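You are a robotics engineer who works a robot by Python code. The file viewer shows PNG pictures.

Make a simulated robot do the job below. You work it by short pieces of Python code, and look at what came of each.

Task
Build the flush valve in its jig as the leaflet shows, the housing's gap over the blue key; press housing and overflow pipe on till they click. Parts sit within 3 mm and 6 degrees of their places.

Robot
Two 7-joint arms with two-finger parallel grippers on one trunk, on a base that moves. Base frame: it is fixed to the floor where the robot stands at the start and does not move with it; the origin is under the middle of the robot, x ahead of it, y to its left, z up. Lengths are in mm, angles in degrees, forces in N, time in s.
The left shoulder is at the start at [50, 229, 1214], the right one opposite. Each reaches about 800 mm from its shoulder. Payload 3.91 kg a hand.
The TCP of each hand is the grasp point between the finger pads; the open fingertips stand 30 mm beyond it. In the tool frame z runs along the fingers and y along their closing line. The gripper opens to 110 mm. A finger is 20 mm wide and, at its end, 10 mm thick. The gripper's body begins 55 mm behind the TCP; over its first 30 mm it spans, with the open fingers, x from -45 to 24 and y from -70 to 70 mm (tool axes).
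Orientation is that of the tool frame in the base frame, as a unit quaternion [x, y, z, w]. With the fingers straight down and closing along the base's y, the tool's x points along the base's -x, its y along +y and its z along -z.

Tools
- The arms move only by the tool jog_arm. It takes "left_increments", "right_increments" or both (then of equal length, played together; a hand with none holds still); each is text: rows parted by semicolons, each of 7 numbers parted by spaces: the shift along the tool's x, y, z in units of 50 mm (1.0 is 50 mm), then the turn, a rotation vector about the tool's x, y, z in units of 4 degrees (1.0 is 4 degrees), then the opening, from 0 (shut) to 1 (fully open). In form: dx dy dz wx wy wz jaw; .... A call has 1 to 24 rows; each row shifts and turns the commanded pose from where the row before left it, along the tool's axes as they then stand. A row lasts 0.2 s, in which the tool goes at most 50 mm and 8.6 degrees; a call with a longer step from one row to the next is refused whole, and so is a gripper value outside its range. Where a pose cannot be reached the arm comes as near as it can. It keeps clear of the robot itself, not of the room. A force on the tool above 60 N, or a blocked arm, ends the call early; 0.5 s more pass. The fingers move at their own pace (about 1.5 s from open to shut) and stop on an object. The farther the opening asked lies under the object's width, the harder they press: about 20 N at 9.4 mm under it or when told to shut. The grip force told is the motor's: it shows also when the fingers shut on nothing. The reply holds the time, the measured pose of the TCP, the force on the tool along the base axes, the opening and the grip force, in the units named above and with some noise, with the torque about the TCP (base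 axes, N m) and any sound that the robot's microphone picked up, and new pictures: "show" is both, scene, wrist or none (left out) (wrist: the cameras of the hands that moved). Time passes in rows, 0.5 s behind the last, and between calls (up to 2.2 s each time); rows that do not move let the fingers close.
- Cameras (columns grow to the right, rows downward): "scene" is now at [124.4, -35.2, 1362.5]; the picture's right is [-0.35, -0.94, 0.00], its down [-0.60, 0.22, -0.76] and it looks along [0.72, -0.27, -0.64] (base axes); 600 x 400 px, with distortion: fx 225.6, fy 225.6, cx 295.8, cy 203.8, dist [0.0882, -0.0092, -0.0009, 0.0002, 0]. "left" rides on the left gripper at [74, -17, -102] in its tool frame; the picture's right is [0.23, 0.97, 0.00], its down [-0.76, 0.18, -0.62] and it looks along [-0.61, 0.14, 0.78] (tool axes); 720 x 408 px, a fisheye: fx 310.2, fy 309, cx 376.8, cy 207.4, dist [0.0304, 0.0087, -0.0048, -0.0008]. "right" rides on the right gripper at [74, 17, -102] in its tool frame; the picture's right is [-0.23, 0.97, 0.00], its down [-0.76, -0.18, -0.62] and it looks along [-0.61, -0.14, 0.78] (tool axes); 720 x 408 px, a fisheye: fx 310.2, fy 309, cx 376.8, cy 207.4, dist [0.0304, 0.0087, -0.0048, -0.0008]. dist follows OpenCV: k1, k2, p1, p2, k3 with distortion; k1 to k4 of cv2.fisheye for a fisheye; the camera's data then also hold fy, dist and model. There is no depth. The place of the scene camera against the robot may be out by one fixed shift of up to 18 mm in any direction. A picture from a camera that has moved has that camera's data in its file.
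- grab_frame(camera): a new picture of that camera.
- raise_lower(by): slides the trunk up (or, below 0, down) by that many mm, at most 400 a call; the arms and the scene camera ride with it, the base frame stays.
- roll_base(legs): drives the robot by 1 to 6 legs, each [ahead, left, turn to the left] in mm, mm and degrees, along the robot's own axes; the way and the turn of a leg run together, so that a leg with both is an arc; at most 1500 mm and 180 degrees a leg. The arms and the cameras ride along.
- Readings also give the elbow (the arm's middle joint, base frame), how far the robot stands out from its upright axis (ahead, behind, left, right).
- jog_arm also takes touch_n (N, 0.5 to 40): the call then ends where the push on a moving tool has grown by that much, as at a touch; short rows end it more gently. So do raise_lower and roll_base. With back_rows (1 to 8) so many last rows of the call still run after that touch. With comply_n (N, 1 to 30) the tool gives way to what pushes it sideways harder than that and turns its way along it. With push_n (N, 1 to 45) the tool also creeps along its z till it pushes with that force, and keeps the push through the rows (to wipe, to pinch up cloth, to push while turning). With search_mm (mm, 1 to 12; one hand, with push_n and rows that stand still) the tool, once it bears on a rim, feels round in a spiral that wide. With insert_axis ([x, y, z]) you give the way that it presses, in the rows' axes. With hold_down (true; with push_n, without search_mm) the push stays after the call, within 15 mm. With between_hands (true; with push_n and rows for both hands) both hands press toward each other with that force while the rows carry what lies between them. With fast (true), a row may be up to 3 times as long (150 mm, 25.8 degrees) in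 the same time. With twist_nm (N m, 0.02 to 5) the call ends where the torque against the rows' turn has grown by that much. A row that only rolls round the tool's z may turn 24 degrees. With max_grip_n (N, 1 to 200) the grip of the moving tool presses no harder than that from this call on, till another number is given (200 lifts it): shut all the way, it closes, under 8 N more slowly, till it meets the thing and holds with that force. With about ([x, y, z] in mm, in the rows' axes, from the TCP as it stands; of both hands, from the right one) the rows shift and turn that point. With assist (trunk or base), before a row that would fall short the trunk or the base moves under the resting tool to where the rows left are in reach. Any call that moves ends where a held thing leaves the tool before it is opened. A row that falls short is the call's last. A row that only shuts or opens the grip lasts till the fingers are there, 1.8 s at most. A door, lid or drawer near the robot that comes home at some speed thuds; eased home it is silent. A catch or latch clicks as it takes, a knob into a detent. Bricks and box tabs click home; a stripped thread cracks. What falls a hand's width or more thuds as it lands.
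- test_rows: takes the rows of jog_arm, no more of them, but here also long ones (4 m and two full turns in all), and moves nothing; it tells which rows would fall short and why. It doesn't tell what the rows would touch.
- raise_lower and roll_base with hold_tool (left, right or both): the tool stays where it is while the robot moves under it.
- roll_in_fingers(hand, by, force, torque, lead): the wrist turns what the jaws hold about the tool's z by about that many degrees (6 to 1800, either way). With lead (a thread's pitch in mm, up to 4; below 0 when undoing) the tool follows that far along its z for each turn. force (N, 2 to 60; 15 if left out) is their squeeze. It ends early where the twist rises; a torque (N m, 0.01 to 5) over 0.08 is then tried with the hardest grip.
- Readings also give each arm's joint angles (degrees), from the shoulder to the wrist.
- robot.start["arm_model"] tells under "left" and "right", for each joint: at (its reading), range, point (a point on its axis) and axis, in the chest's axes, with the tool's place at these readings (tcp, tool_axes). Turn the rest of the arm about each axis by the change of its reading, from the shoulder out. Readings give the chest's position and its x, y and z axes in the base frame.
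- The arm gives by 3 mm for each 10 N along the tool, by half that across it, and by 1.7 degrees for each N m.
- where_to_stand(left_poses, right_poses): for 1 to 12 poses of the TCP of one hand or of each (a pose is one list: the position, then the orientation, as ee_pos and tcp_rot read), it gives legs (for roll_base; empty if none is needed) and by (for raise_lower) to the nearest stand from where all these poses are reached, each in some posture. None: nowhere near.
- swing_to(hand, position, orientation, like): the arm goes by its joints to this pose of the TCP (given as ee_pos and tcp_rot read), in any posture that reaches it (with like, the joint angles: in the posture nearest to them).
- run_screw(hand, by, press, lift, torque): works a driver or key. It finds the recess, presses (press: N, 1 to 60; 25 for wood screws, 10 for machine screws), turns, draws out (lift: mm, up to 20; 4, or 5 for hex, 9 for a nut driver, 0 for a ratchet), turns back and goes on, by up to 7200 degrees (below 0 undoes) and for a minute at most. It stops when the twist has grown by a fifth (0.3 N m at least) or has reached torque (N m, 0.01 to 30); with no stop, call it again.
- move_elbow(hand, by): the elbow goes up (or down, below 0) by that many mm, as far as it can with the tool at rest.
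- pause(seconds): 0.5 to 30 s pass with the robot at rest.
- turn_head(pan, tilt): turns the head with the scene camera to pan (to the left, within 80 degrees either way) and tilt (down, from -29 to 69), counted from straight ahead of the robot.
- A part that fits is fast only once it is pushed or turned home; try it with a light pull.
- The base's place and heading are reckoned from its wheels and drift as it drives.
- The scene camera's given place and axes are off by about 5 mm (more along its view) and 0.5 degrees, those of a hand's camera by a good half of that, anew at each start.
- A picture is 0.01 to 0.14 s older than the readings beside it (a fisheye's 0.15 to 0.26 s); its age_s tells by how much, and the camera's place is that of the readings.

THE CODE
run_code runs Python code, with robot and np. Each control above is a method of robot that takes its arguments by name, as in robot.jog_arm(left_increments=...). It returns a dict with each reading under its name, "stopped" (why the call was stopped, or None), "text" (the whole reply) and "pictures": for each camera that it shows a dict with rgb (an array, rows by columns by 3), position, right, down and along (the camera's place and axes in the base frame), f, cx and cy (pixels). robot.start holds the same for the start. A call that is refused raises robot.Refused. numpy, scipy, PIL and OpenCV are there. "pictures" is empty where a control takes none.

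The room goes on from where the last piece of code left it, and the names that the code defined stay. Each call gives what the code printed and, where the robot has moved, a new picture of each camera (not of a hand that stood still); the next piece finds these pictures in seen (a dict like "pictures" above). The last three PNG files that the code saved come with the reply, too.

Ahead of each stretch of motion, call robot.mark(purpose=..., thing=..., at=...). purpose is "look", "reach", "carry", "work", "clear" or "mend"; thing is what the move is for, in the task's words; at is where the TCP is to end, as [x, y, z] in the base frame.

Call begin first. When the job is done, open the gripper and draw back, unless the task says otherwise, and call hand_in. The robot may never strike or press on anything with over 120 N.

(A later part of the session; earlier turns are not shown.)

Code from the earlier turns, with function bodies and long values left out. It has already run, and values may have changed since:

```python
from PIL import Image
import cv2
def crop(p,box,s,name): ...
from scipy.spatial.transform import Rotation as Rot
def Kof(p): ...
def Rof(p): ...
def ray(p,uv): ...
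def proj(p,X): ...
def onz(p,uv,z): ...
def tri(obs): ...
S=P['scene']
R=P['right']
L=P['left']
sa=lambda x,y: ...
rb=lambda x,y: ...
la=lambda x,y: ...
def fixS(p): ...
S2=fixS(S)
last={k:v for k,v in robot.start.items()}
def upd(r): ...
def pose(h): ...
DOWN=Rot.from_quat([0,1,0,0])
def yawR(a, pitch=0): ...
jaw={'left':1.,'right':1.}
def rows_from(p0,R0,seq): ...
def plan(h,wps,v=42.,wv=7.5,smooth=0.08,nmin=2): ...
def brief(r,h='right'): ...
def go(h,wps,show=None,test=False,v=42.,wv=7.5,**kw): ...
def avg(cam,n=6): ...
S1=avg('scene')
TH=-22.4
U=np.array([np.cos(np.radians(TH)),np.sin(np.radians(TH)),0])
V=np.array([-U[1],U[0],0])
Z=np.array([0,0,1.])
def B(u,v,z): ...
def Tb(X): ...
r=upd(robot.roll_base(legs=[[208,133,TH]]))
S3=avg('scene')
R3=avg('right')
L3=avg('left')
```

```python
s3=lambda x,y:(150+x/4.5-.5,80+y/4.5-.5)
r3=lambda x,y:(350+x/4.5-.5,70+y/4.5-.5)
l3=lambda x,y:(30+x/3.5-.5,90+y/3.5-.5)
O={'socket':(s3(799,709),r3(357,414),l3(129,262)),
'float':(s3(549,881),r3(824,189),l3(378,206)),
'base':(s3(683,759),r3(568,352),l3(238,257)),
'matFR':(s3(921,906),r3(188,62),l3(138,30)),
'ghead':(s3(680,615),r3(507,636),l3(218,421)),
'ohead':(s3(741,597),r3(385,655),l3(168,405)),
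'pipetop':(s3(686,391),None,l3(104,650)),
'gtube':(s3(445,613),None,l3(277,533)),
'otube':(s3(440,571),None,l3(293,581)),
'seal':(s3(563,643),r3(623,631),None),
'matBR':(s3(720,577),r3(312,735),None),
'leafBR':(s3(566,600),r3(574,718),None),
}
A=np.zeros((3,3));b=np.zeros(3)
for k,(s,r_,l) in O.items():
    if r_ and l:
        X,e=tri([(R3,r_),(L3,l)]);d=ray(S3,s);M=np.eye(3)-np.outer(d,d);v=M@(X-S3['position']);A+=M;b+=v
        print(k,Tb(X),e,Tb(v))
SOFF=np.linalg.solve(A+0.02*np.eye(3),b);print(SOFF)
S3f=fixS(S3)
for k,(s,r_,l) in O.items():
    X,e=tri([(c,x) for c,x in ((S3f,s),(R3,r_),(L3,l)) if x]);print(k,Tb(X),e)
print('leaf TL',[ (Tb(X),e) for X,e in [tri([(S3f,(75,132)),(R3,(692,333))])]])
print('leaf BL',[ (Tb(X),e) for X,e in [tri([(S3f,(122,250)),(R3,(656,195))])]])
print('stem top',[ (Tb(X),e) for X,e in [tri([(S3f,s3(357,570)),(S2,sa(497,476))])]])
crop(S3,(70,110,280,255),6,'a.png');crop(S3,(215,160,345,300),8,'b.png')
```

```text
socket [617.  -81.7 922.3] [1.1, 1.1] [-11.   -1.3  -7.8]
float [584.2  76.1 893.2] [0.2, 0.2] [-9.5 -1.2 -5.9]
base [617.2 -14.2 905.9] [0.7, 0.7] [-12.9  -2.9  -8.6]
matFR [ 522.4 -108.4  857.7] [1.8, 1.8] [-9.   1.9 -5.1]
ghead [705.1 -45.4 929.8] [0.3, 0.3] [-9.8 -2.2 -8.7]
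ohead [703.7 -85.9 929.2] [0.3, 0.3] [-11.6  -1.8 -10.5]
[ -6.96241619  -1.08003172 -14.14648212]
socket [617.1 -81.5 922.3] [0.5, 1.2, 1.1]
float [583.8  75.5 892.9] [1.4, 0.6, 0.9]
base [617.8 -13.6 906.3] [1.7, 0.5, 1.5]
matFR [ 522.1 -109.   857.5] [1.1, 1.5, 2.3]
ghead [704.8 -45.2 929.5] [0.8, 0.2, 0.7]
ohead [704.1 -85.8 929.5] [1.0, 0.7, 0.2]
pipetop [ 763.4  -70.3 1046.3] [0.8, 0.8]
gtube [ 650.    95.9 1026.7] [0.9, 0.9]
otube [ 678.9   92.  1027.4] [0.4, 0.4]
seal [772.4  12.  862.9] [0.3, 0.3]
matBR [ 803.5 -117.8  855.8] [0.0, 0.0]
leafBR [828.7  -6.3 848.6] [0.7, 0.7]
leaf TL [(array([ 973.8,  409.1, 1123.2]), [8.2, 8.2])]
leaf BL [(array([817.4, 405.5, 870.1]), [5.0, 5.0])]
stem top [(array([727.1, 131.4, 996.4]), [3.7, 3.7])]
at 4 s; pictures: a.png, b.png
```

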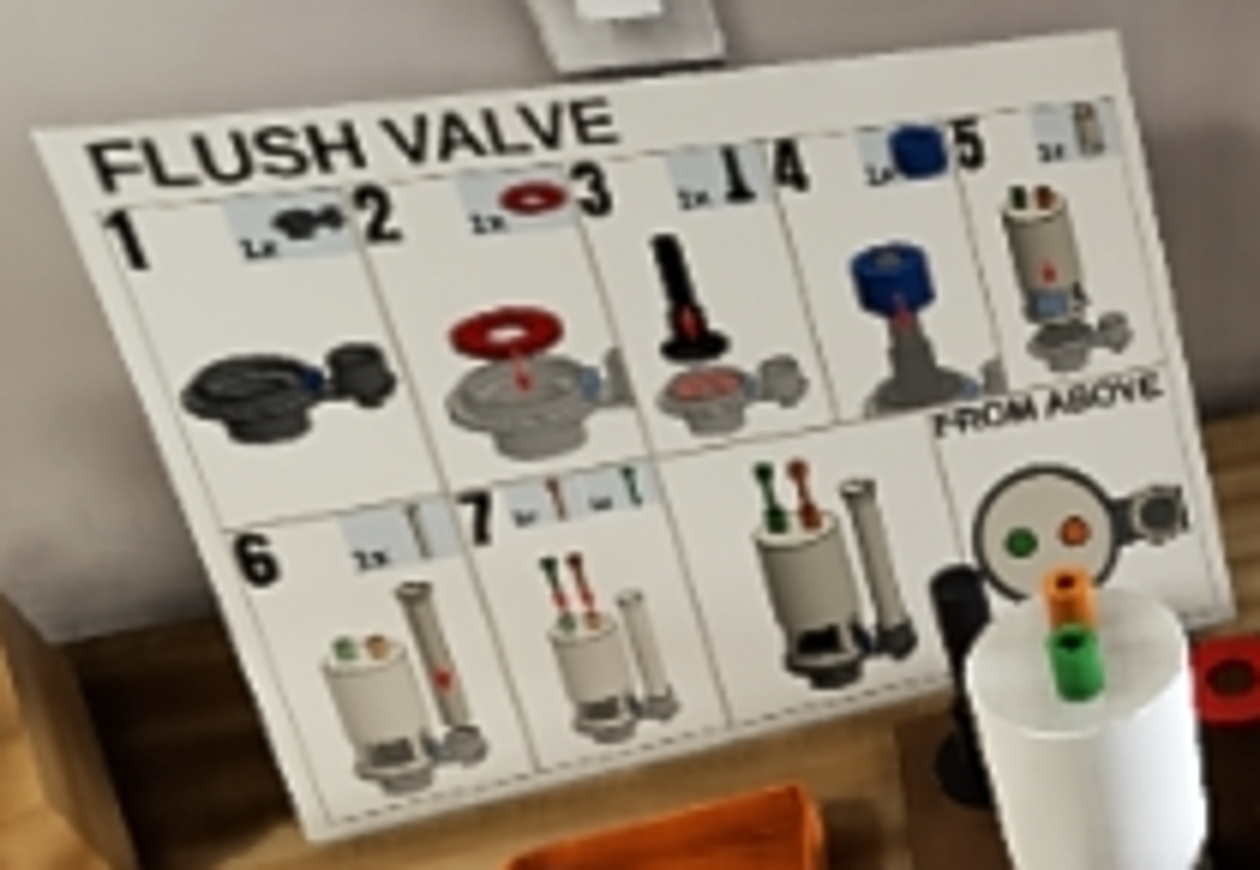

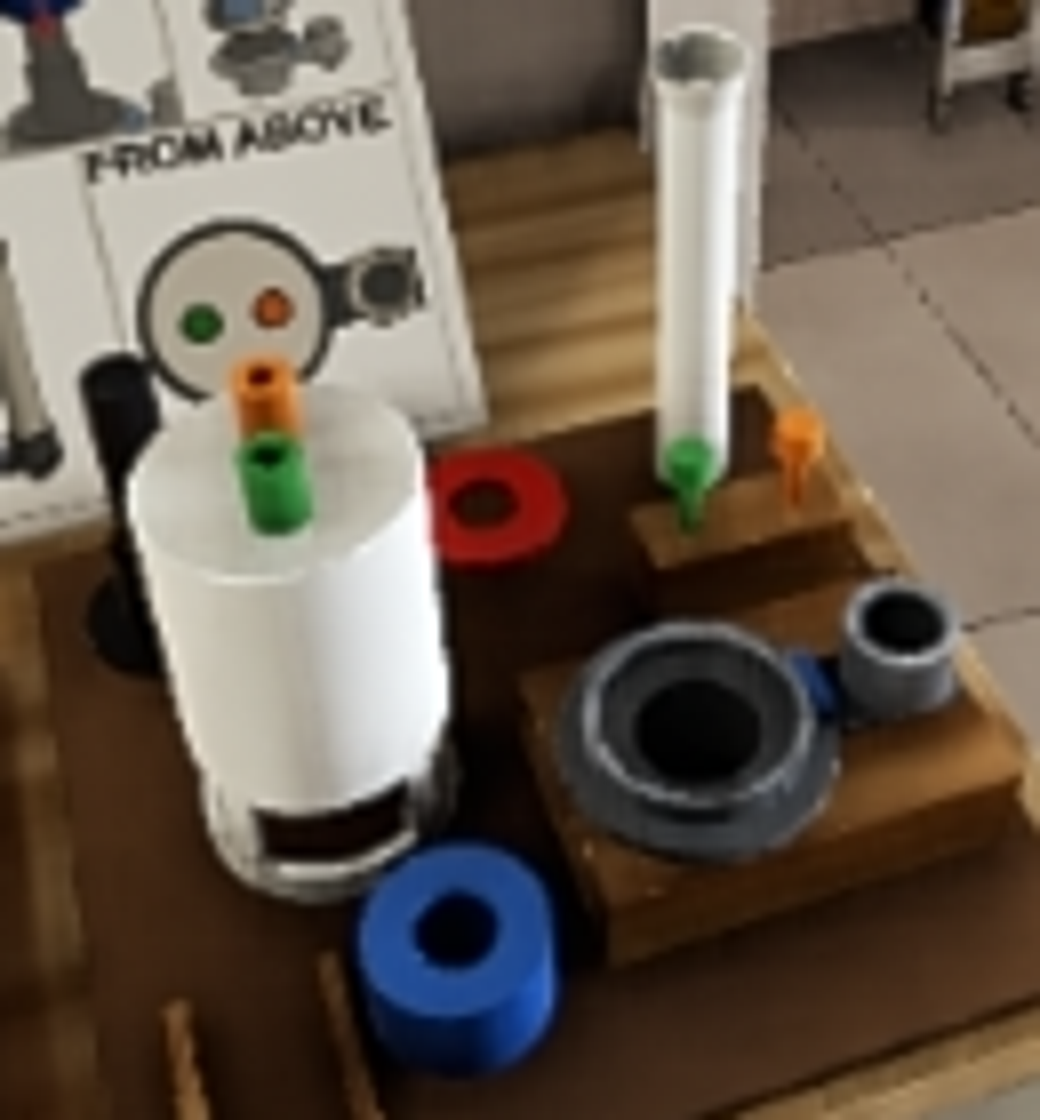

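```python
from PIL import ImageDraw
class View:
    def __init__(s,p,box,sc,gamma=1):
        s.p=p;s.box=box;s.sc=sc
        a=(255*(p['rgb']/255.)**gamma).astype(np.uint8)
        im=Image.fromarray(a).crop(box);s.im=im.resize((int(im.width*sc),int(im.height*sc)),Image.BICUBIC);s.d=ImageDraw.Draw(s.im)
    def px(s,X): return (np.atleast_2d(proj(s.p,X))+.5-np.array(s.box[:2]))*s.sc
    def uv(s,x,y): return (s.box[0]+x/s.sc-.5,s.box[1]+y/s.sc-.5)
    def line(s,X,c='yellow'): s.d.line([tuple(x) for x in s.px(X)],fill=c,width=1)
    def dots(s,X,c='yellow',r=1.2):
        for x,y in s.px(X): s.d.ellipse([x-r,y-r,x+r,y+r],fill=c)
    def circ(s,C,r,c='yellow',n=48):
        a=np.linspace(0,2*np.pi,n,endpoint=False); s.dots(np.array(C)+r*np.c_[np.cos(a),np.sin(a),0*a],c)
    def bx(s,p,Rr,lo,hi,c='yellow'):
        import itertools
        cs=list(itertools.product(*zip(lo,hi)))
        for a,b in itertools.combinations(cs,2):
            if sum(x!=y for x,y in zip(a,b))==1: s.line(p+Rr.apply(np.linspace(a,b,8)),c)
    def save(s,n): s.im.save(n)
v=View(S3f,(350,0,600,230),4.5,.6);p,Rr=pose('right')
def grip(v,p,Rr):
    v.bx(p,Rr,(-45,-70,-85),(24,70,-55));v.bx(p,Rr,(-10,55,-30),(10,65,30),'red');v.bx(p,Rr,(-10,-65,-30),(10,-55,30),'red')
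grip(v,p,Rr);v.dots(p+Rr.apply([74,17,-102]),'red',4);v.save('a.png')
S0=dict(S);S0['position']=S['position']+Rot.from_euler('z',23,degrees=True).apply(SOFF)
v=View(S0,(20,0,280,240),4.5,.6);p,Rr=np.array(robot.start['left_ee_pos']),DOWN
grip(v,p,Rr);v.dots(p+Rr.apply([74,-17,-102]),'red',4);v.save('b.png')
d=ray(S3f,s3(478,157));o=S3f['position'];print('leaf TR',Tb(o+d*(-6-o@V)/(d@V)))
print(Tb(onz(S3f,(122,250),850)),Tb(tri([(S3f,s3(478,157)),(S0,sa(758,73))])[0]),Tb(tri([(S3f,(75,131)),(S0,(185,94))])[0]))
print('stem base left edge',Tb(onz(S3f,(215+88/8-.5,160+625/8-.5),858)))
v=View(R3,(150,90,650,330),2.6,.8);p,Rr=pose('right');grip(v,p,Rr);v.save('c.png')
```

```text
leaf TR [ 963.5   -6.  1118.9]
[831.7 414.7 850. ] [ 905.8    5.7 1137.7] [ 882.6  376.2 1144.6]
stem base left edge [768.2 158.4 858. ]
at 4 s; pictures: a.png, b.png, c.png
```

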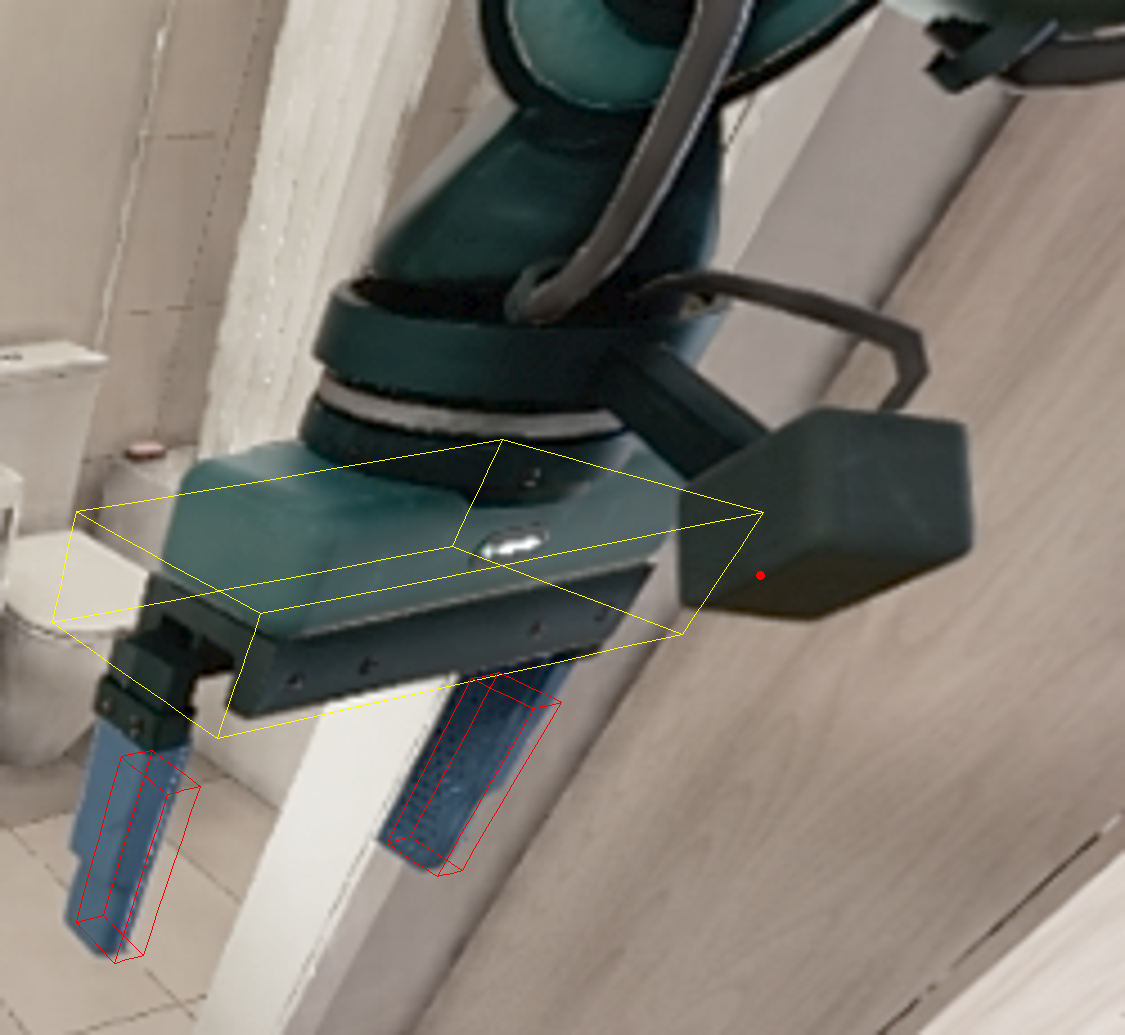

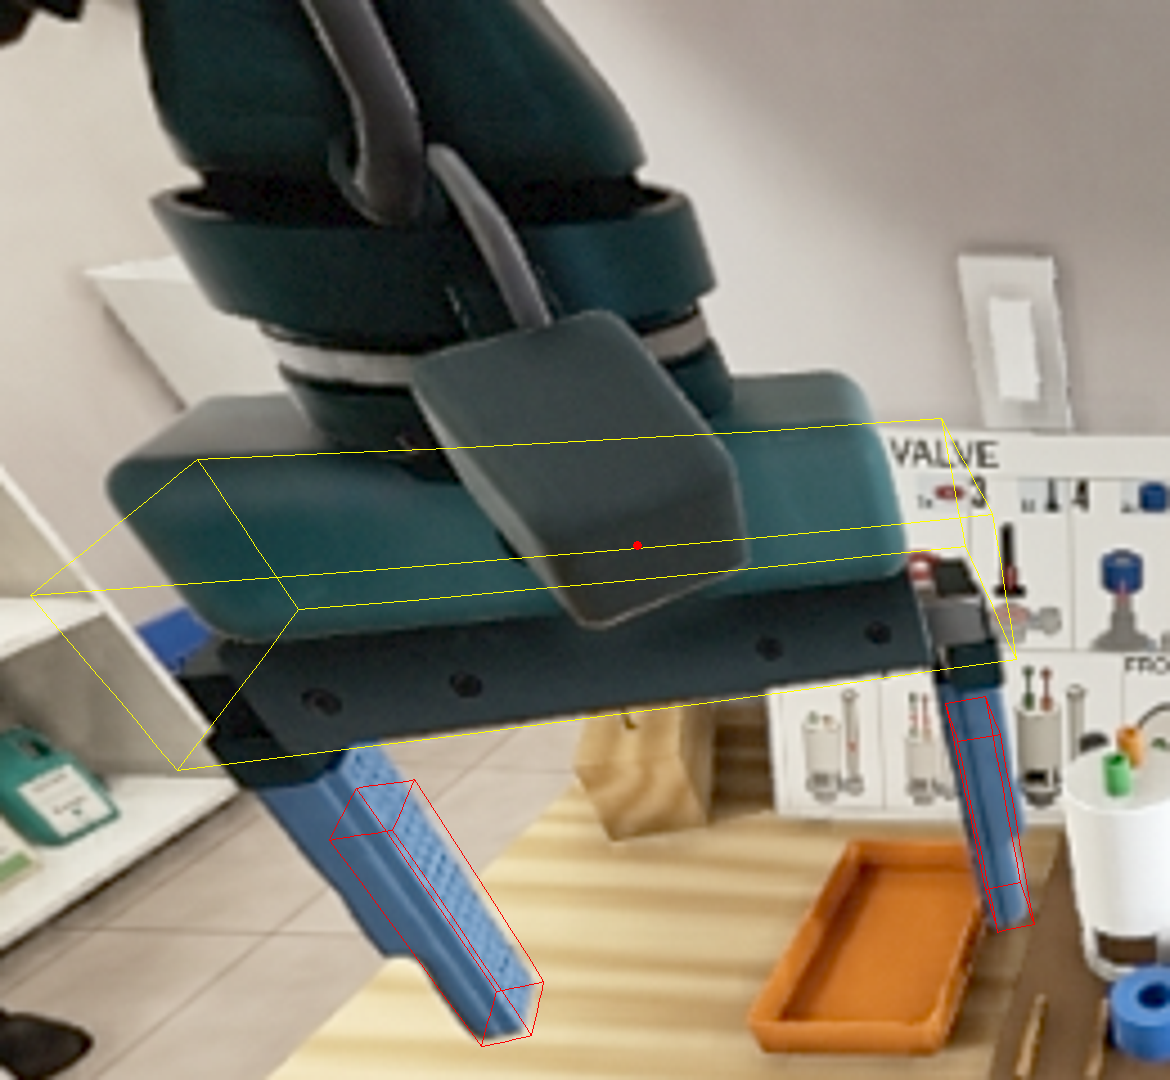

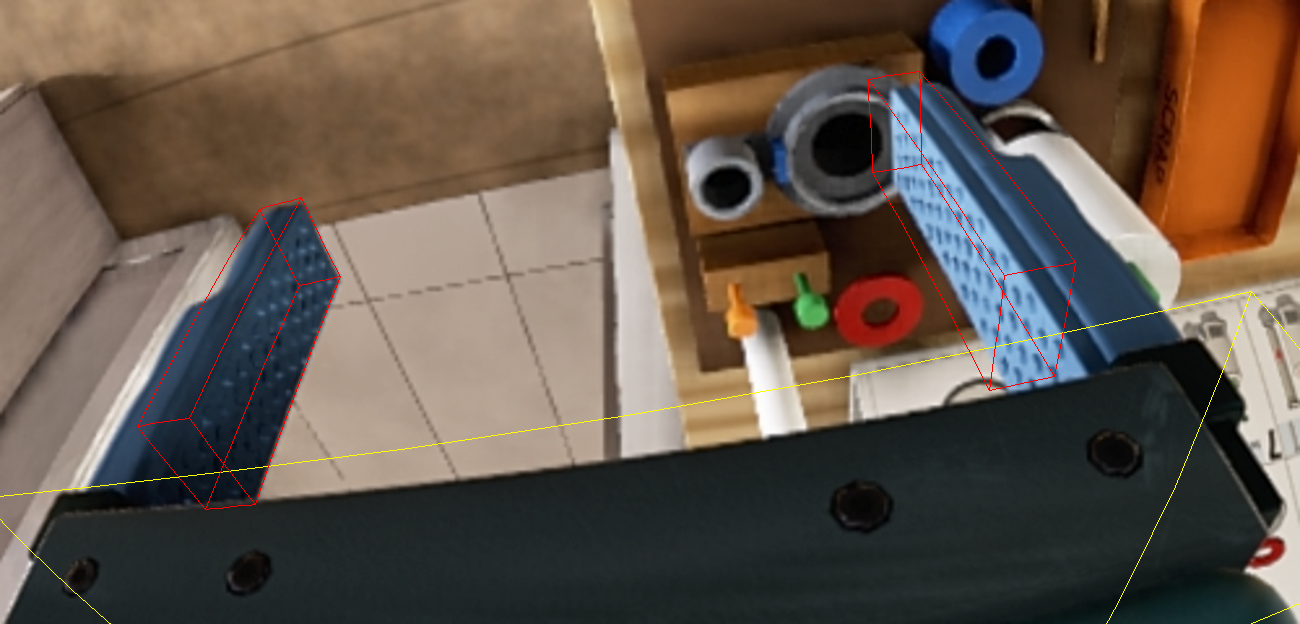

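```python
def boxpts(lo,hi,s=5):
    g=np.stack(np.meshgrid(*[np.linspace(a,b,max(2,int((b-a)/s)+1)) for a,b in zip(lo,hi)]),-1).reshape(-1,3);return g
def handpts(w):
    a=np.linspace(0,2*np.pi,24)
    ring=np.concatenate([np.c_[46*np.cos(a),46*np.sin(a),0*a+z] for z in range(-230,-100,8)])
    return np.concatenate([boxpts((-45,-70,-105),(26,70,-55)),boxpts((-10,w/2,-55),(10,w/2+15,5)),boxpts((-10,-w/2-15,-55),(10,-w/2,5)),boxpts((-10,w/2,5),(10,w/2+10,30)),boxpts((-10,-w/2-10,5),(10,-w/2,30)),boxpts((50,-8,-140),(108,45,-88)),ring])
OBS={'pipe':(763,-70,16,1047),'housing':(664,94,40,1010),'tubes':(664,94,22,1028),'stem':(757,128,11,985),'grod':(705,-45,8,930),'orod':(704,-86,8,930),'sock':(617,-82,18,923),'float':(584,76,26,894)}
def clear(p,Rr,w,skip=()):
    X=Tb(p+Rr.apply(handpts(w)));out={}
    for k,(u,v,r,zt) in OBS.items():
        if k in skip: continue
        a=np.hypot(X[:,0]-u,X[:,1]-v)-r;b=X[:,2]-zt
        out[k]=round(float(np.min(np.where((a<0)&(b<0),np.maximum(a,b),np.hypot(np.maximum(a,0),np.maximum(b,0))))))
    a=(826+(X[:,2]-850)*0.36-X[:,0])*.94;b=-8-X[:,1]
    out['leaf']=round(float(np.min(np.where((a<0)&(b<0),np.maximum(a,b),np.hypot(np.maximum(a,0),np.maximum(b,0))))))
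    return out
def TR(psi,pitch=0): return yawR(TH+psi,pitch)
for psi in (20,30,35,40,45,50,60): print(psi,clear(B(772,12,887),TR(psi),75))
go('right',[(B(650,-30,1085),TR(20),.8),(B(765,10,1020),TR(35),.7),(B(772,12,887),TR(35),.7)],test=True)
for t in np.linspace(0,1,6): print(clear(B(650+115*t,-30+40*t,1085-65*t),TR(20+15*t),85))
```

```text
20 {'pipe': -5, 'housing': 25, 'tubes': 43, 'stem': 33, 'grod': 47, 'orod': 65, 'sock': 77, 'float': 105, 'leaf': 29}
30 {'pipe': 7, 'housing': 21, 'tubes': 39, 'stem': 27, 'grod': 45, 'orod': 57, 'sock': 76, 'float': 114, 'leaf': 20}
35 {'pipe': 12, 'housing': 21, 'tubes': 39, 'stem': 24, 'grod': 45, 'orod': 52, 'sock': 76, 'float': 113, 'leaf': 14}
40 {'pipe': 18, 'housing': 22, 'tubes': 40, 'stem': 23, 'grod': 45, 'orod': 48, 'sock': 74, 'float': 111, 'leaf': 9}
45 {'pipe': 21, 'housing': 24, 'tubes': 42, 'stem': 24, 'grod': 45, 'orod': 46, 'sock': 72, 'float': 110, 'leaf': 5}
50 {'pipe': 21, 'housing': 25, 'tubes': 43, 'stem': 27, 'grod': 45, 'orod': 45, 'sock': 70, 'float': 109, 'leaf': 4}
60 {'pipe': 9, 'housing': 25, 'tubes': 43, 'stem': 37, 'grod': 45, 'orod': 45, 'sock': 71, 'float': 110, 'leaf': 4}
13 right hand would fall short: row 7, 8, 9, 10, 11, 12, 13 (row 7: joint 1, 2 at its end (1 is at the shoulder); short by 7.0 mm and 1.0 degrees; another posture of the arm reaches the last pose; with assist the robot looks for a place from which the rows are in reach)
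{'pipe': 70, 'housing': 57, 'tubes': 59, 'stem': 161, 'grod': 129, 'orod': 127, 'sock': 134, 'float': 167, 'leaf': 214}
{'pipe': 44, 'housing': 40, 'tubes': 44, 'stem': 138, 'grod': 112, 'orod': 112, 'sock': 128, 'float': 158, 'leaf': 183}
{'pipe': 19, 'housing': 27, 'tubes': 37, 'stem': 115, 'grod': 99, 'orod': 100, 'sock': 129, 'float': 151, 'leaf': 153}
{'pipe': 4, 'housing': 22, 'tubes': 37, 'stem': 94, 'grod': 88, 'orod': 93, 'sock': 137, 'float': 147, 'leaf': 122}
{'pipe': 2, 'housing': 27, 'tubes': 40, 'stem': 75, 'grod': 85, 'orod': 95, 'sock': 150, 'float': 148, 'leaf': 92}
{'pipe': 22, 'housing': 34, 'tubes': 51, 'stem': 60, 'grod': 92, 'orod': 106, 'sock': 164, 'float': 153, 'leaf': 63}
at 4 s; pictures: scene
```

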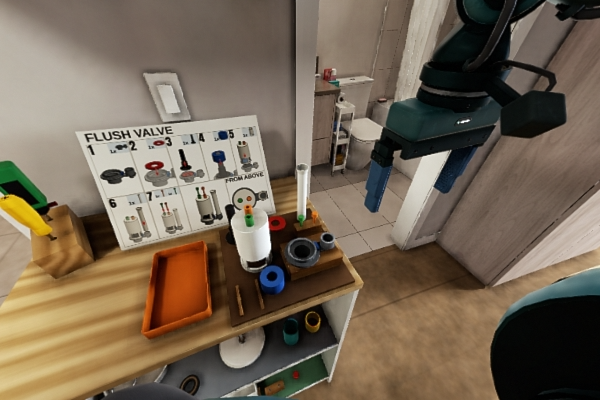

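```python
from scipy.optimize import least_squares
AM=robot.start['arm_model']
def fk(h,q,pts=False):
    m=AM[h];Rr=Rot.identity();t=np.zeros(3);ps=[]
    for i in range(7):
        p=np.array(m['point'][i]);a=np.array(m['axis'][i]);a=a/np.linalg.norm(a)
        ps.append(Rr.apply(p)+t)
        Ri=Rot.from_rotvec(a*np.radians(q[i]-m['at'][i]))
        t=t+Rr.apply(p-Ri.apply(p));Rr=Rr*Ri
    C=Rot.from_matrix(np.array(last['chest axes']).T);c=np.array(last['chest position'])
    p=C.apply(Rr.apply(m['tcp'])+t)+c;Q=C*Rr*Rot.from_matrix(np.array(m['tool_axes']).T)
    if pts: return p,Q,C.apply(np.array(ps))+c
    return p,Q
p,Q=fk('right',last['right_joint angles']);print(p,Q.as_quat(),last['right_ee_pos'])
def ik(h,p,Q,q0,w=.02):
    rg=np.array(AM[h]['range'])
    def f(q):
        a,A=fk(h,q);return np.r_[a-p,200*(A*Q.inv()).as_rotvec(),w*(q-q0)]
    s=least_squares(f,np.clip(q0,rg[:,0]+1,rg[:,1]-1),bounds=(rg[:,0],rg[:,1]));return s.x.round(0),round(float(np.linalg.norm(s.fun[:6])),1)
for q0 in ([95,35,70,80,70,90,-90],[95,35,-70,80,-70,90,-90],[95,35,70,80,-70,90,-90],[95,35,-70,80,70,90,-90]):
    print(q0,ik('right',B(650,-30,1100),TR(20),np.array(q0,float)))
```

```text
[ 394.97322415 -291.67440417 1170.34743768] [ 2.00600146e-01  9.79673117e-01 -3.98199917e-04 -8.52334567e-05] [394.1, -291.6, 1170.4]
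[95, 35, 70, 80, 70, 90, -90] (array([133., -23., 147.,  86.,  47.,  75., 127.]), 51.5)
[95, 35, -70, 80, -70, 90, -90] (array([  94.,   42.,  -82.,   96.,  -86.,  100., -146.]), 0.0)
[95, 35, 70, 80, -70, 90, -90] (array([  77.,   37.,  -58.,   96.,  -99.,  115., -146.]), 0.0)
[95, 35, -70, 80, 70, 90, -90] (array([ 118.,   39., -115.,   96.,  -69.,   82., -150.]), 0.0)
at 4 s; pictures: none, as the robot has not moved
```

```python
q0=np.array([100,42,-88,96,-82,95,-146.])
for nm,p,psi in [('hover',B(640,-20,1110),25),('over seal',B(772,12,1060),35),('seal',B(772,12,887),35),('seal place',B(617,-14,945),35),('stem',B(757,128,975),0),('stem up',B(757,128,1150),0),('float',B(584,76,890),0),('float up',B(617,-14,1080),0),('hous',B(664,94,1000),0),('hous up',B(617,-14,1210),-83),('pipe',B(763,-70,1030),0),('pipe up',B(617,-82,1130),0),('rod',B(704,-86,950),0)]:
    q,e=ik('right',p,TR(psi),q0);print(nm,q,e,Tb(fk('right',q,True)[2][3]))
qa=np.array(last['right_joint angles']);qb,_=ik('right',B(600,-30,1130),TR(20),q0)
for t in np.linspace(0,1,9):
    p,Q,ps=fk('right',qa+(qb-qa)*t,True);print(Tb(p),Q.as_matrix()[:,2].round(2),Tb(ps[3]))
```

```text
hover [ 100.   42.  -88.   98.  -81.   97. -149.] 0.0 [ 459.  -257.4 1258.1]
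over seal [  93.   22.  -89.   62.  -90.   92. -172.] 15.3 [ 514.7 -163.  1230.8]
seal [  83.   18. -105.   57.  -90.   70. -172.] 18.8 [ 518.4 -142.9 1173.2]
seal place [  85.   43.  -98.  104.  -97.   80. -154.] 0.0 [ 458.1 -261.7 1191.4]
stem [  87.    4.  -95.   50.  -89.   84. -135.] 0.0 [ 531.5  -67.4 1197. ]
stem up [ 103.    2.  -89.   43.  -82.  100. -138.] 0.0 [ 524.   -56.4 1285.2]
float [  76.   30.  -98.  103. -105.   78. -105.] 0.0 [ 489.2 -203.  1145. ]
float up [  98.   44.  -91.  105.  -83.   93. -119.] 0.0 [ 453.6 -265.7 1247.7]
hous [  90.   23.  -94.   87.  -90.   86. -116.] 0.0 [ 513.3 -168.2 1213.6]
hous up [119.  40. -95.  96. -67. 101. -41.] 0.0 [ 439.  -248.5 1334.9]
pipe [  92.   31.  -93.   63.  -88.   89. -149.] 0.0 [ 495.6 -207.8 1223.6]
pipe up [ 103.   53.  -88.  103.  -79.  100. -129.] 0.0 [ 415.8 -299.8 1261.4]
rod [  85.   42.  -96.   81.  -92.   80. -141.] 0.0 [ 461.7 -257.5 1191.8]
[ 476.3 -119.2 1170.3] [-0. -0. -1.] [ 253.8 -319.7 1385.4]
[ 482.1 -159.1 1170.5] [ 0.1   0.08 -0.99] [ 220.7 -345.9 1340.9]
[ 489.3 -180.  1157.5] [ 0.17  0.18 -0.97] [ 210.4 -363.5 1288.9]
[ 503.3 -179.4 1138.7] [ 0.22  0.28 -0.94] [ 224.1 -371.6 1239.5]
[ 523.8 -159.1 1121.9] [ 0.21  0.36 -0.91] [ 258.4 -370.1 1202.3]
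[ 546.7 -124.9 1112.4] [ 0.17  0.39 -0.91] [ 306.4 -359.2 1184.5]
[ 567.7  -85.7 1111. ] [ 0.1   0.35 -0.93] [ 358.9 -339.4 1190.2]
[ 585.5  -51.2 1116.6] [ 0.04  0.22 -0.98] [ 405.9 -311.8 1219. ]
[ 602.3  -29.7 1129.3] [ 0.01 -0.   -1.  ] [ 438.9 -277.6 1267. ]
at 4 s; pictures: none, as the robot has not moved
```

```python
pA=B(615,-25,1090);qb,e=ik('right',pA,TR(10),q0);print(qb,e)
robot.mark(purpose='reach',thing='seal',at=B(772,12,887).round().tolist())
r=upd(robot.swing_to(hand='right',position=pA.tolist(),orientation=TR(10).as_quat().tolist(),like=qb.tolist()));brief(r)
VW={}
def snap(name,cam='right',n=6):
    p=avg(cam,n);p['tcp']=pose('right');p['w']=last['right_gripper_width'];VW[name]=p;return p
R3['tcp']=(np.array([394.1,-291.6,1170.4]),Rot.from_quat([.2,.98,0,0]));VW['r3']=R3
p=snap('a1');print(p['position'],pose('right')[1].inv().apply(p['position']-pose('right')[0]))
print([robot.grab_frame(camera='right')['pictures']['right']['position'] for i in range(3)])
View(p,(220,0,600,270),3.6,.75).save('a.png')
```

```text
[  99.   46.  -90.  106.  -82.   95. -130.] 0.0
t 8.2 stop: None | pos [ 559.9 -257.  1091.3] yaw -12.5 z [ 0.002 -0.    -1.   ] F [-0.1, -0.2, -0.3] T [0.0, 0.02, 0.01] w 110.0 g 0.1 J [96.8, 45.4, -86.7, 105.5, -83.3, 96.6, -130.1]
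[ 492.  -225.9 1192.9] [  72.82396857   15.66849842 -101.74157341]
[array([ 492. , -225.9, 1192.9]), array([ 492. , -225.9, 1192.9]), array([ 492. , -225.9, 1192.9])]
at 8 s; pictures: scene, right, a.png
```

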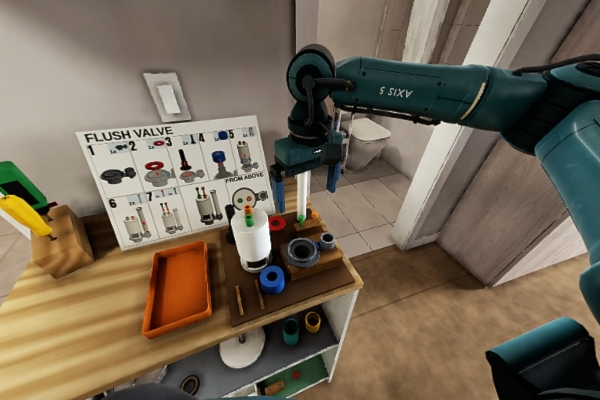

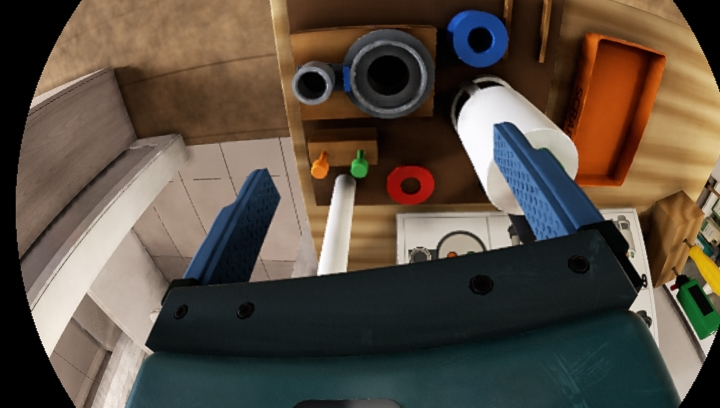

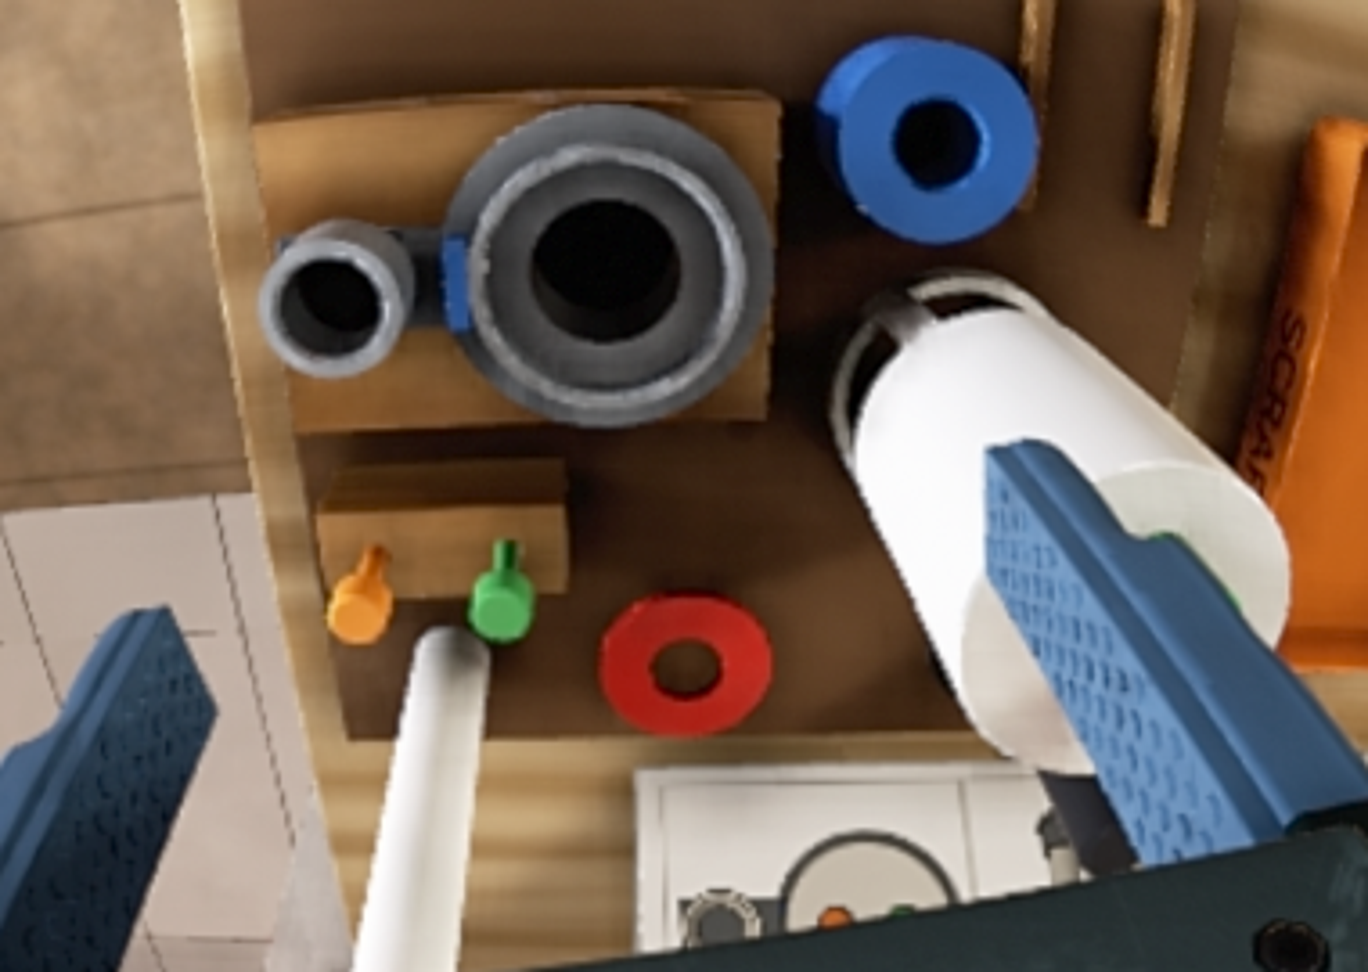

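```python
from scipy.ndimage import map_coordinates,gaussian_filter1d
CAL=np.zeros(6) # shift (camera axes, mm), turn (camera axes, deg)
def cal(p,c=None):
    c=CAL if c is None else c
    q=dict(p);M=Rof(p);q['position']=p['position']+M@c[:3];M2=M@Rot.from_rotvec(np.radians(c[3:])).as_matrix()
    q['right'],q['down'],q['along']=M2.T;return q
def samp(p,uv):
    return np.stack([map_coordinates(p['rgb'][:,:,k].astype(float),[uv[:,1],uv[:,0]],order=1,mode='nearest') for k in range(3)],-1)
def ortho(p,u,v,z,half,s=8,gamma=.75):
    n=int(2*half*s);g=(np.arange(n)+.5)/s-half
    X=(u-g)[:,None,None]*U+(v-g)[None,:,None]*V+z*Z
    uv=proj(p,X.reshape(-1,3)).reshape(n,n,2).astype(np.float32)
    a=cv2.remap(p['rgb'],uv[...,0],uv[...,1],cv2.INTER_CUBIC)
    return Image.fromarray((255*(a/255.)**gamma).astype(np.uint8))
def edges(p,u,v,z,r,win=2.5,arc=(0,360),n=72,fn=None,it=3):
    # arc: table angles (0=+u, 90=+v); fn: colour score that is high inside
    for k in range(it):
        out=[];st=[]
        for a in np.radians(np.linspace(arc[0],arc[1],n,endpoint=False)):
            rs=np.linspace(r-win,r+win,41);X=B(u,v,z)+rs[:,None]*(np.cos(a)*U+np.sin(a)*V)
            uv=proj(p,X)
            if uv[:,1].min()<1 or uv[:,0].min()<1: continue
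            c=samp(p,uv)
            step=np.linalg.norm(uv[-1]-uv[0])/40;sg=max(.6,.55/step)
            g=np.linalg.norm(gaussian_filter1d(c,sg,axis=0,order=1,mode='nearest'),axis=1) if fn is None else -gaussian_filter1d(fn(c),sg,order=1,mode='nearest')
            i=int(np.argmax(g))
            if 0<i<40 and g[i]>0:
                d=.5*(g[i-1]-g[i+1])/(g[i-1]-2*g[i]+g[i+1]-1e-9);out.append(uv[i]+d*(uv[i+1]-uv[i]))
        out=np.array(out);X=onz(p,out,z);uu,vv=X@U,X@V
        s=least_squares(lambda x:np.hypot(uu-x[0],vv-x[1])-x[2],[u,v,r],loss='cauchy',f_scale=.25);u,v,r=s.x
    ok=np.abs(s.fun)<.6
    return dict(u=u,v=v,r=r,z=z,px=out[ok],n=int(ok.sum()),rms=float(np.std(s.fun[ok])))
def pe(nm,e): print(nm,'u %.2f v %.2f r %.2f z %.1f n %d rms %.2f'%(e['u'],e['v'],e['r'],e['z'],e['n'],e['rms']))
red=lambda c:c[:,0]-c[:,1]*1.5; lum=lambda c:c.sum(1); dark=lambda c:-c.sum(1); blue=lambda c:c[:,2]-c[:,0]; green=lambda c:c[:,1]-c[:,0]
nred=lambda c:-red(c)
E={}
def meas(vn,nm,u,v,z,r,**k):
    e=edges(cal(VW[vn]),u,v,z,r,**k);E[(vn,nm)]=e;pe(vn+' '+nm,e);return e
def showE(vn,box,sc,name,gamma=.75):
    v=View(cal(VW[vn]),box,sc,gamma)
    for (a,b),e in E.items():
        if a==vn:
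            for x,y in (e['px']+.5-np.array(box[:2]))*sc: v.d.ellipse([x-1,y-1,x+1,y+1],fill='yellow')
    v.save(name);return v
p=VW['a1'];v=View(p,(220,0,600,270),3.6)
for nm,xy,z in [('base',(607,277),912),('sock',(330,312),922),('float',(937,143),893),('seal',(686,667),860),('g',(501,616),930),('o',(358,618),930)]: print(nm,Tb(onz(p,v.uv(*xy),z)))
for vn in ('r3','a1'):
    meas(vn,'sock_o',617,-82,922,17.5,fn=lum,arc=(-100,100))
    meas(vn,'sock_i',617,-82,922,12.5,fn=dark)
    meas(vn,'float_i',584,76,893,11.5,fn=dark)
    meas(vn,'seal_i',774,12,860,12,fn=nred,win=3.5)
    meas(vn,'seal_o',774,12,860,29,fn=red,win=3.5)
    meas(vn,'rim_i',617,-14,912,31,fn=dark,arc=(0,360) if vn=='a1' else (140,390))
showE('a1',(280,0,520,220),5,'a.png');showE('r3',(390,70,570,240),6,'b.png')
```

```text
base [614.  -15.1 912. ]
sock [615.2 -84.  922. ]
float [581.8  73.8 893. ]
seal [771.2   9.5 860. ]
g [702.8 -48.3 930. ]
o [700.9 -88.3 930. ]
r3 sock_o u 617.51 v -81.64 r 18.02 z 922.0 n 54 rms 0.19
r3 sock_i u 616.55 v -82.07 r 13.18 z 922.0 n 64 rms 0.26
r3 float_i u 584.15 v 76.04 r 12.16 z 893.0 n 54 rms 0.20
r3 seal_i u 774.73 v 13.01 r 12.37 z 860.0 n 71 rms 0.23
r3 seal_o u 775.05 v 12.75 r 31.40 z 860.0 n 49 rms 0.27
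r3 rim_i u 616.10 v -14.65 r 30.95 z 912.0 n 59 rms 0.29
a1 sock_o u 614.64 v -83.97 r 18.26 z 922.0 n 72 rms 0.16
a1 sock_i u 614.34 v -84.11 r 13.29 z 922.0 n 55 rms 0.19
a1 float_i u 582.01 v 73.77 r 12.36 z 893.0 n 65 rms 0.24
a1 seal_i u 772.20 v 9.72 r 13.05 z 860.0 n 69 rms 0.25
a1 seal_o u 772.05 v 9.87 r 31.42 z 860.0 n 53 rms 0.29
a1 rim_i u 614.94 v -15.47 r 30.79 z 912.0 n 62 rms 0.24
at 8 s; pictures: a.png, b.png
```

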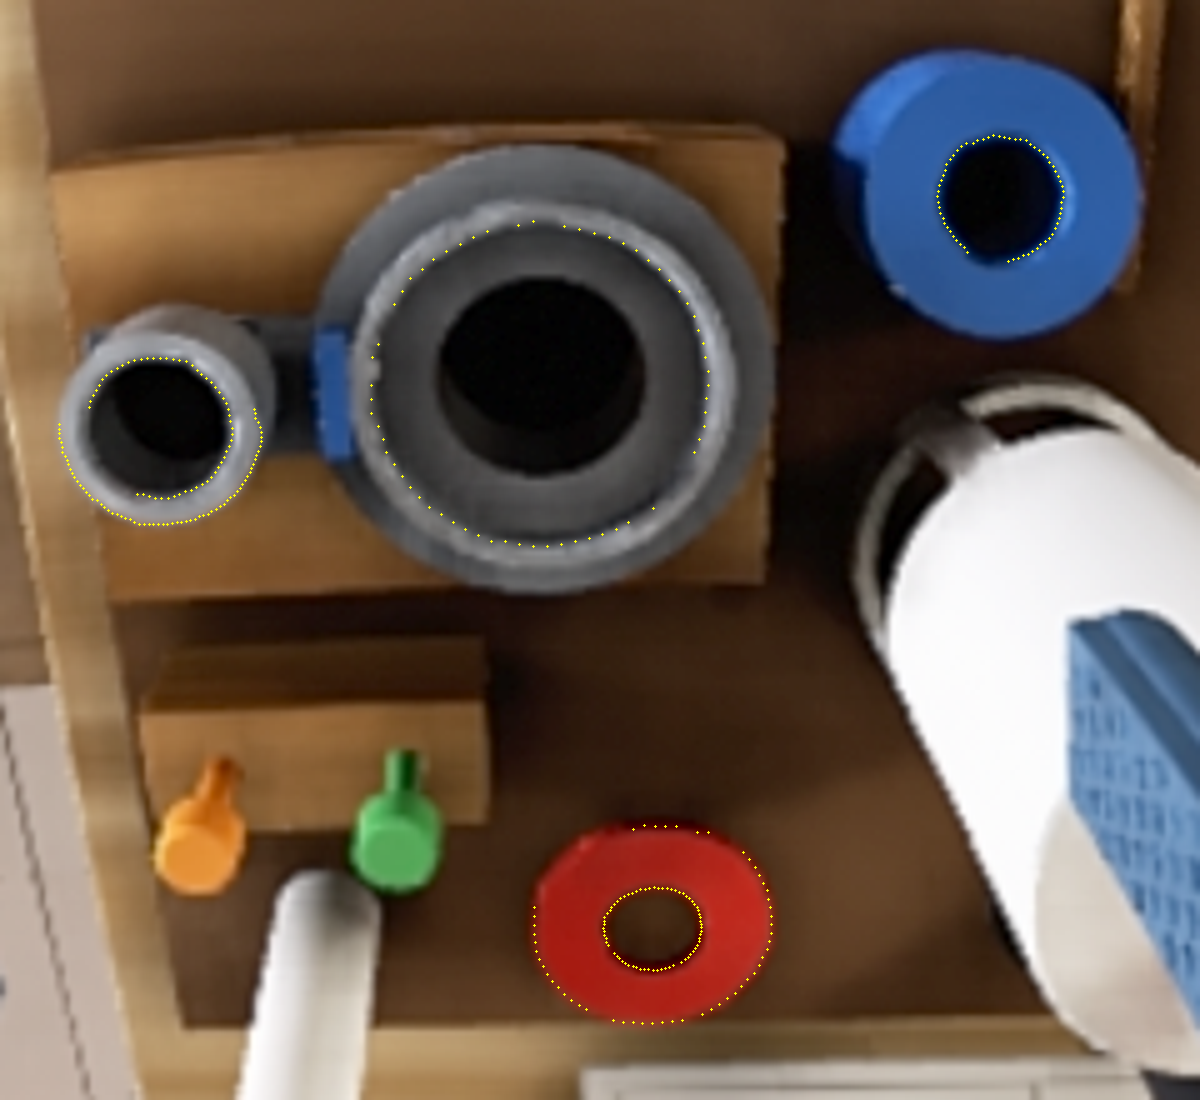

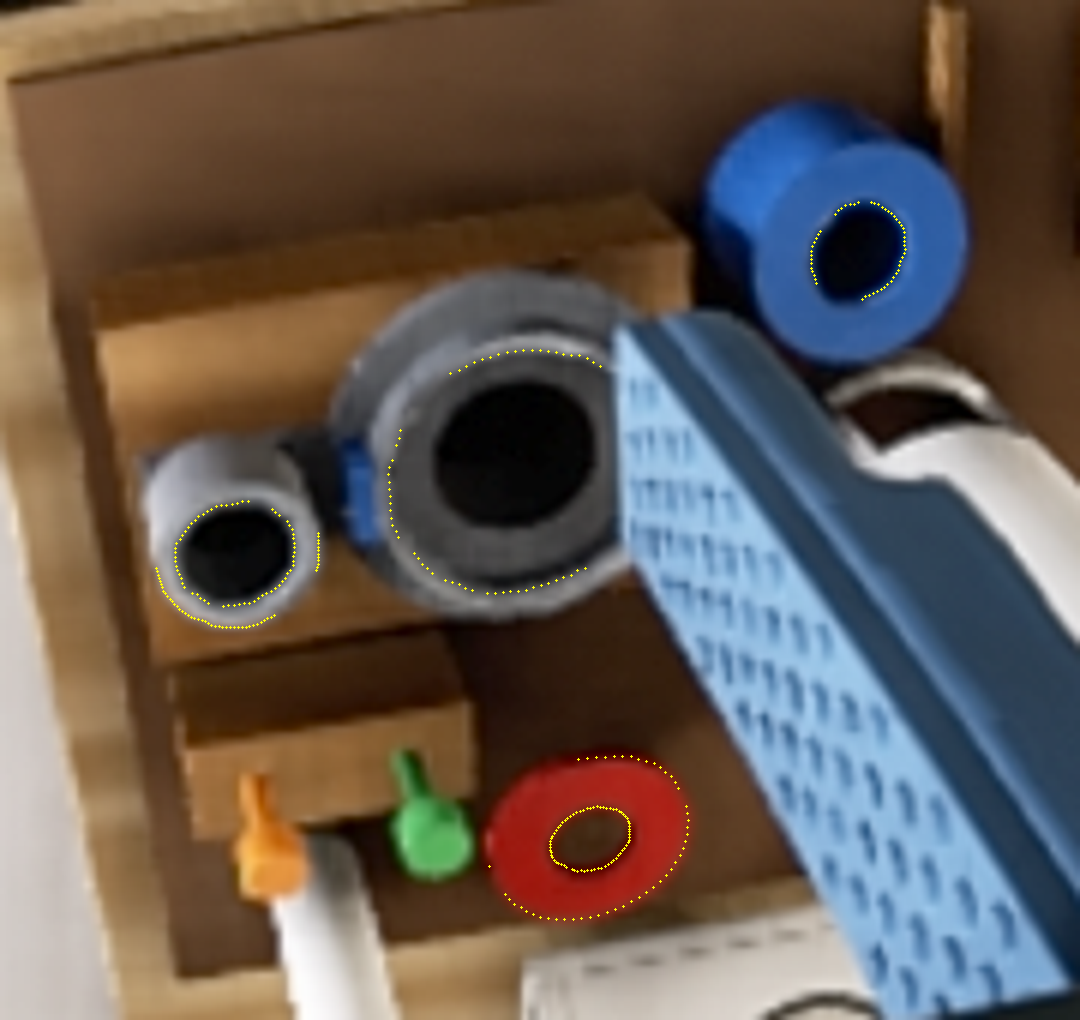

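```python
def check(wps,skip=()):
    rows,_=plan('right',wps,v=15,wv=5);p,Rr=pose('right');mn={}
    for s in rows:
        x=np.array(s.split(),float);p=p+Rr.apply(x[:3]*50);Rr=Rr*Rot.from_rotvec(np.radians(4*x[3:6]))
        for k,d in clear(p,Rr,x[6]*110,skip).items(): mn[k]=min(mn.get(k,999),d)
    print(mn);go('right',wps,test=True)
OBS['pipe']=(761,-72,16,1052)
W=[(B(745,14,1075),TR(26),.75),(B(767,12,1030),TR(27),.73),(B(768,11,965),TR(27),.73)]
check(W);check(W+[(B(769,10,890),)])
```

```text
{'pipe': 2, 'housing': 21, 'tubes': 31, 'stem': 45, 'grod': 66, 'orod': 84, 'sock': 136, 'float': 135, 'leaf': 50}
7 every row is in reach
{'pipe': 2, 'housing': 19, 'tubes': 31, 'stem': 29, 'grod': 48, 'orod': 62, 'sock': 75, 'float': 113, 'leaf': 27}
9 every row is in reach
at 8 s; pictures: scene
```

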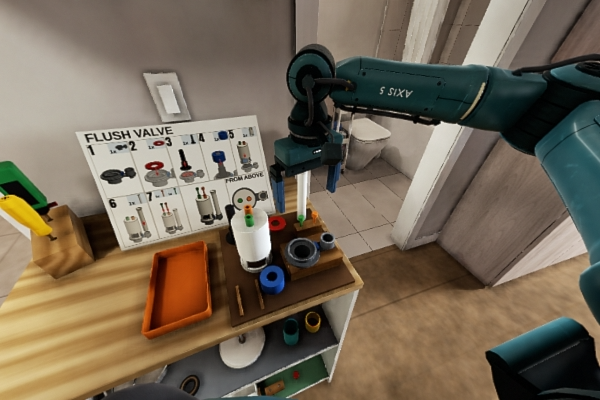

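```python
W=[(B(745,18,1075),TR(26),.76),(B(768,19,1030),TR(27),.75),(B(769,18,950),TR(27),.75)]
check(W)
r=go('right',W)
p=snap('a2');print(pose('right')[1].inv().apply(p['position']-pose('right')[0]),Tb(pose('right')[0]))
View(p,(150,0,600,290),3,.75).save('a.png')
View(avg('scene'),(200,110,360,290),6,.75).save('b.png')
```

```text
{'pipe': 7, 'housing': 16, 'tubes': 30, 'stem': 30, 'grod': 69, 'orod': 88, 'sock': 128, 'float': 130, 'leaf': 42}
8 every row is in reach
t 10.3 stop: None | pos [ 716.1 -277.   948.3] yaw 4.7 z [-0.004 -0.002 -1.   ] F [-0.3, 0.3, 0.3] T [-0.03, 0.0, -0.01] w 84.4 g 0.1 J [83.4, 18.5, -93.1, 55.9, -92.3, 82.5, -170.1]
    {"right joints allow a turn about the tool's z of": [340.0, 0.0]}
[  74.11379862   16.30664378 -102.22860765] [767.6  16.8 948.3]
at 10 s; pictures: scene, right, a.png, b.png
```

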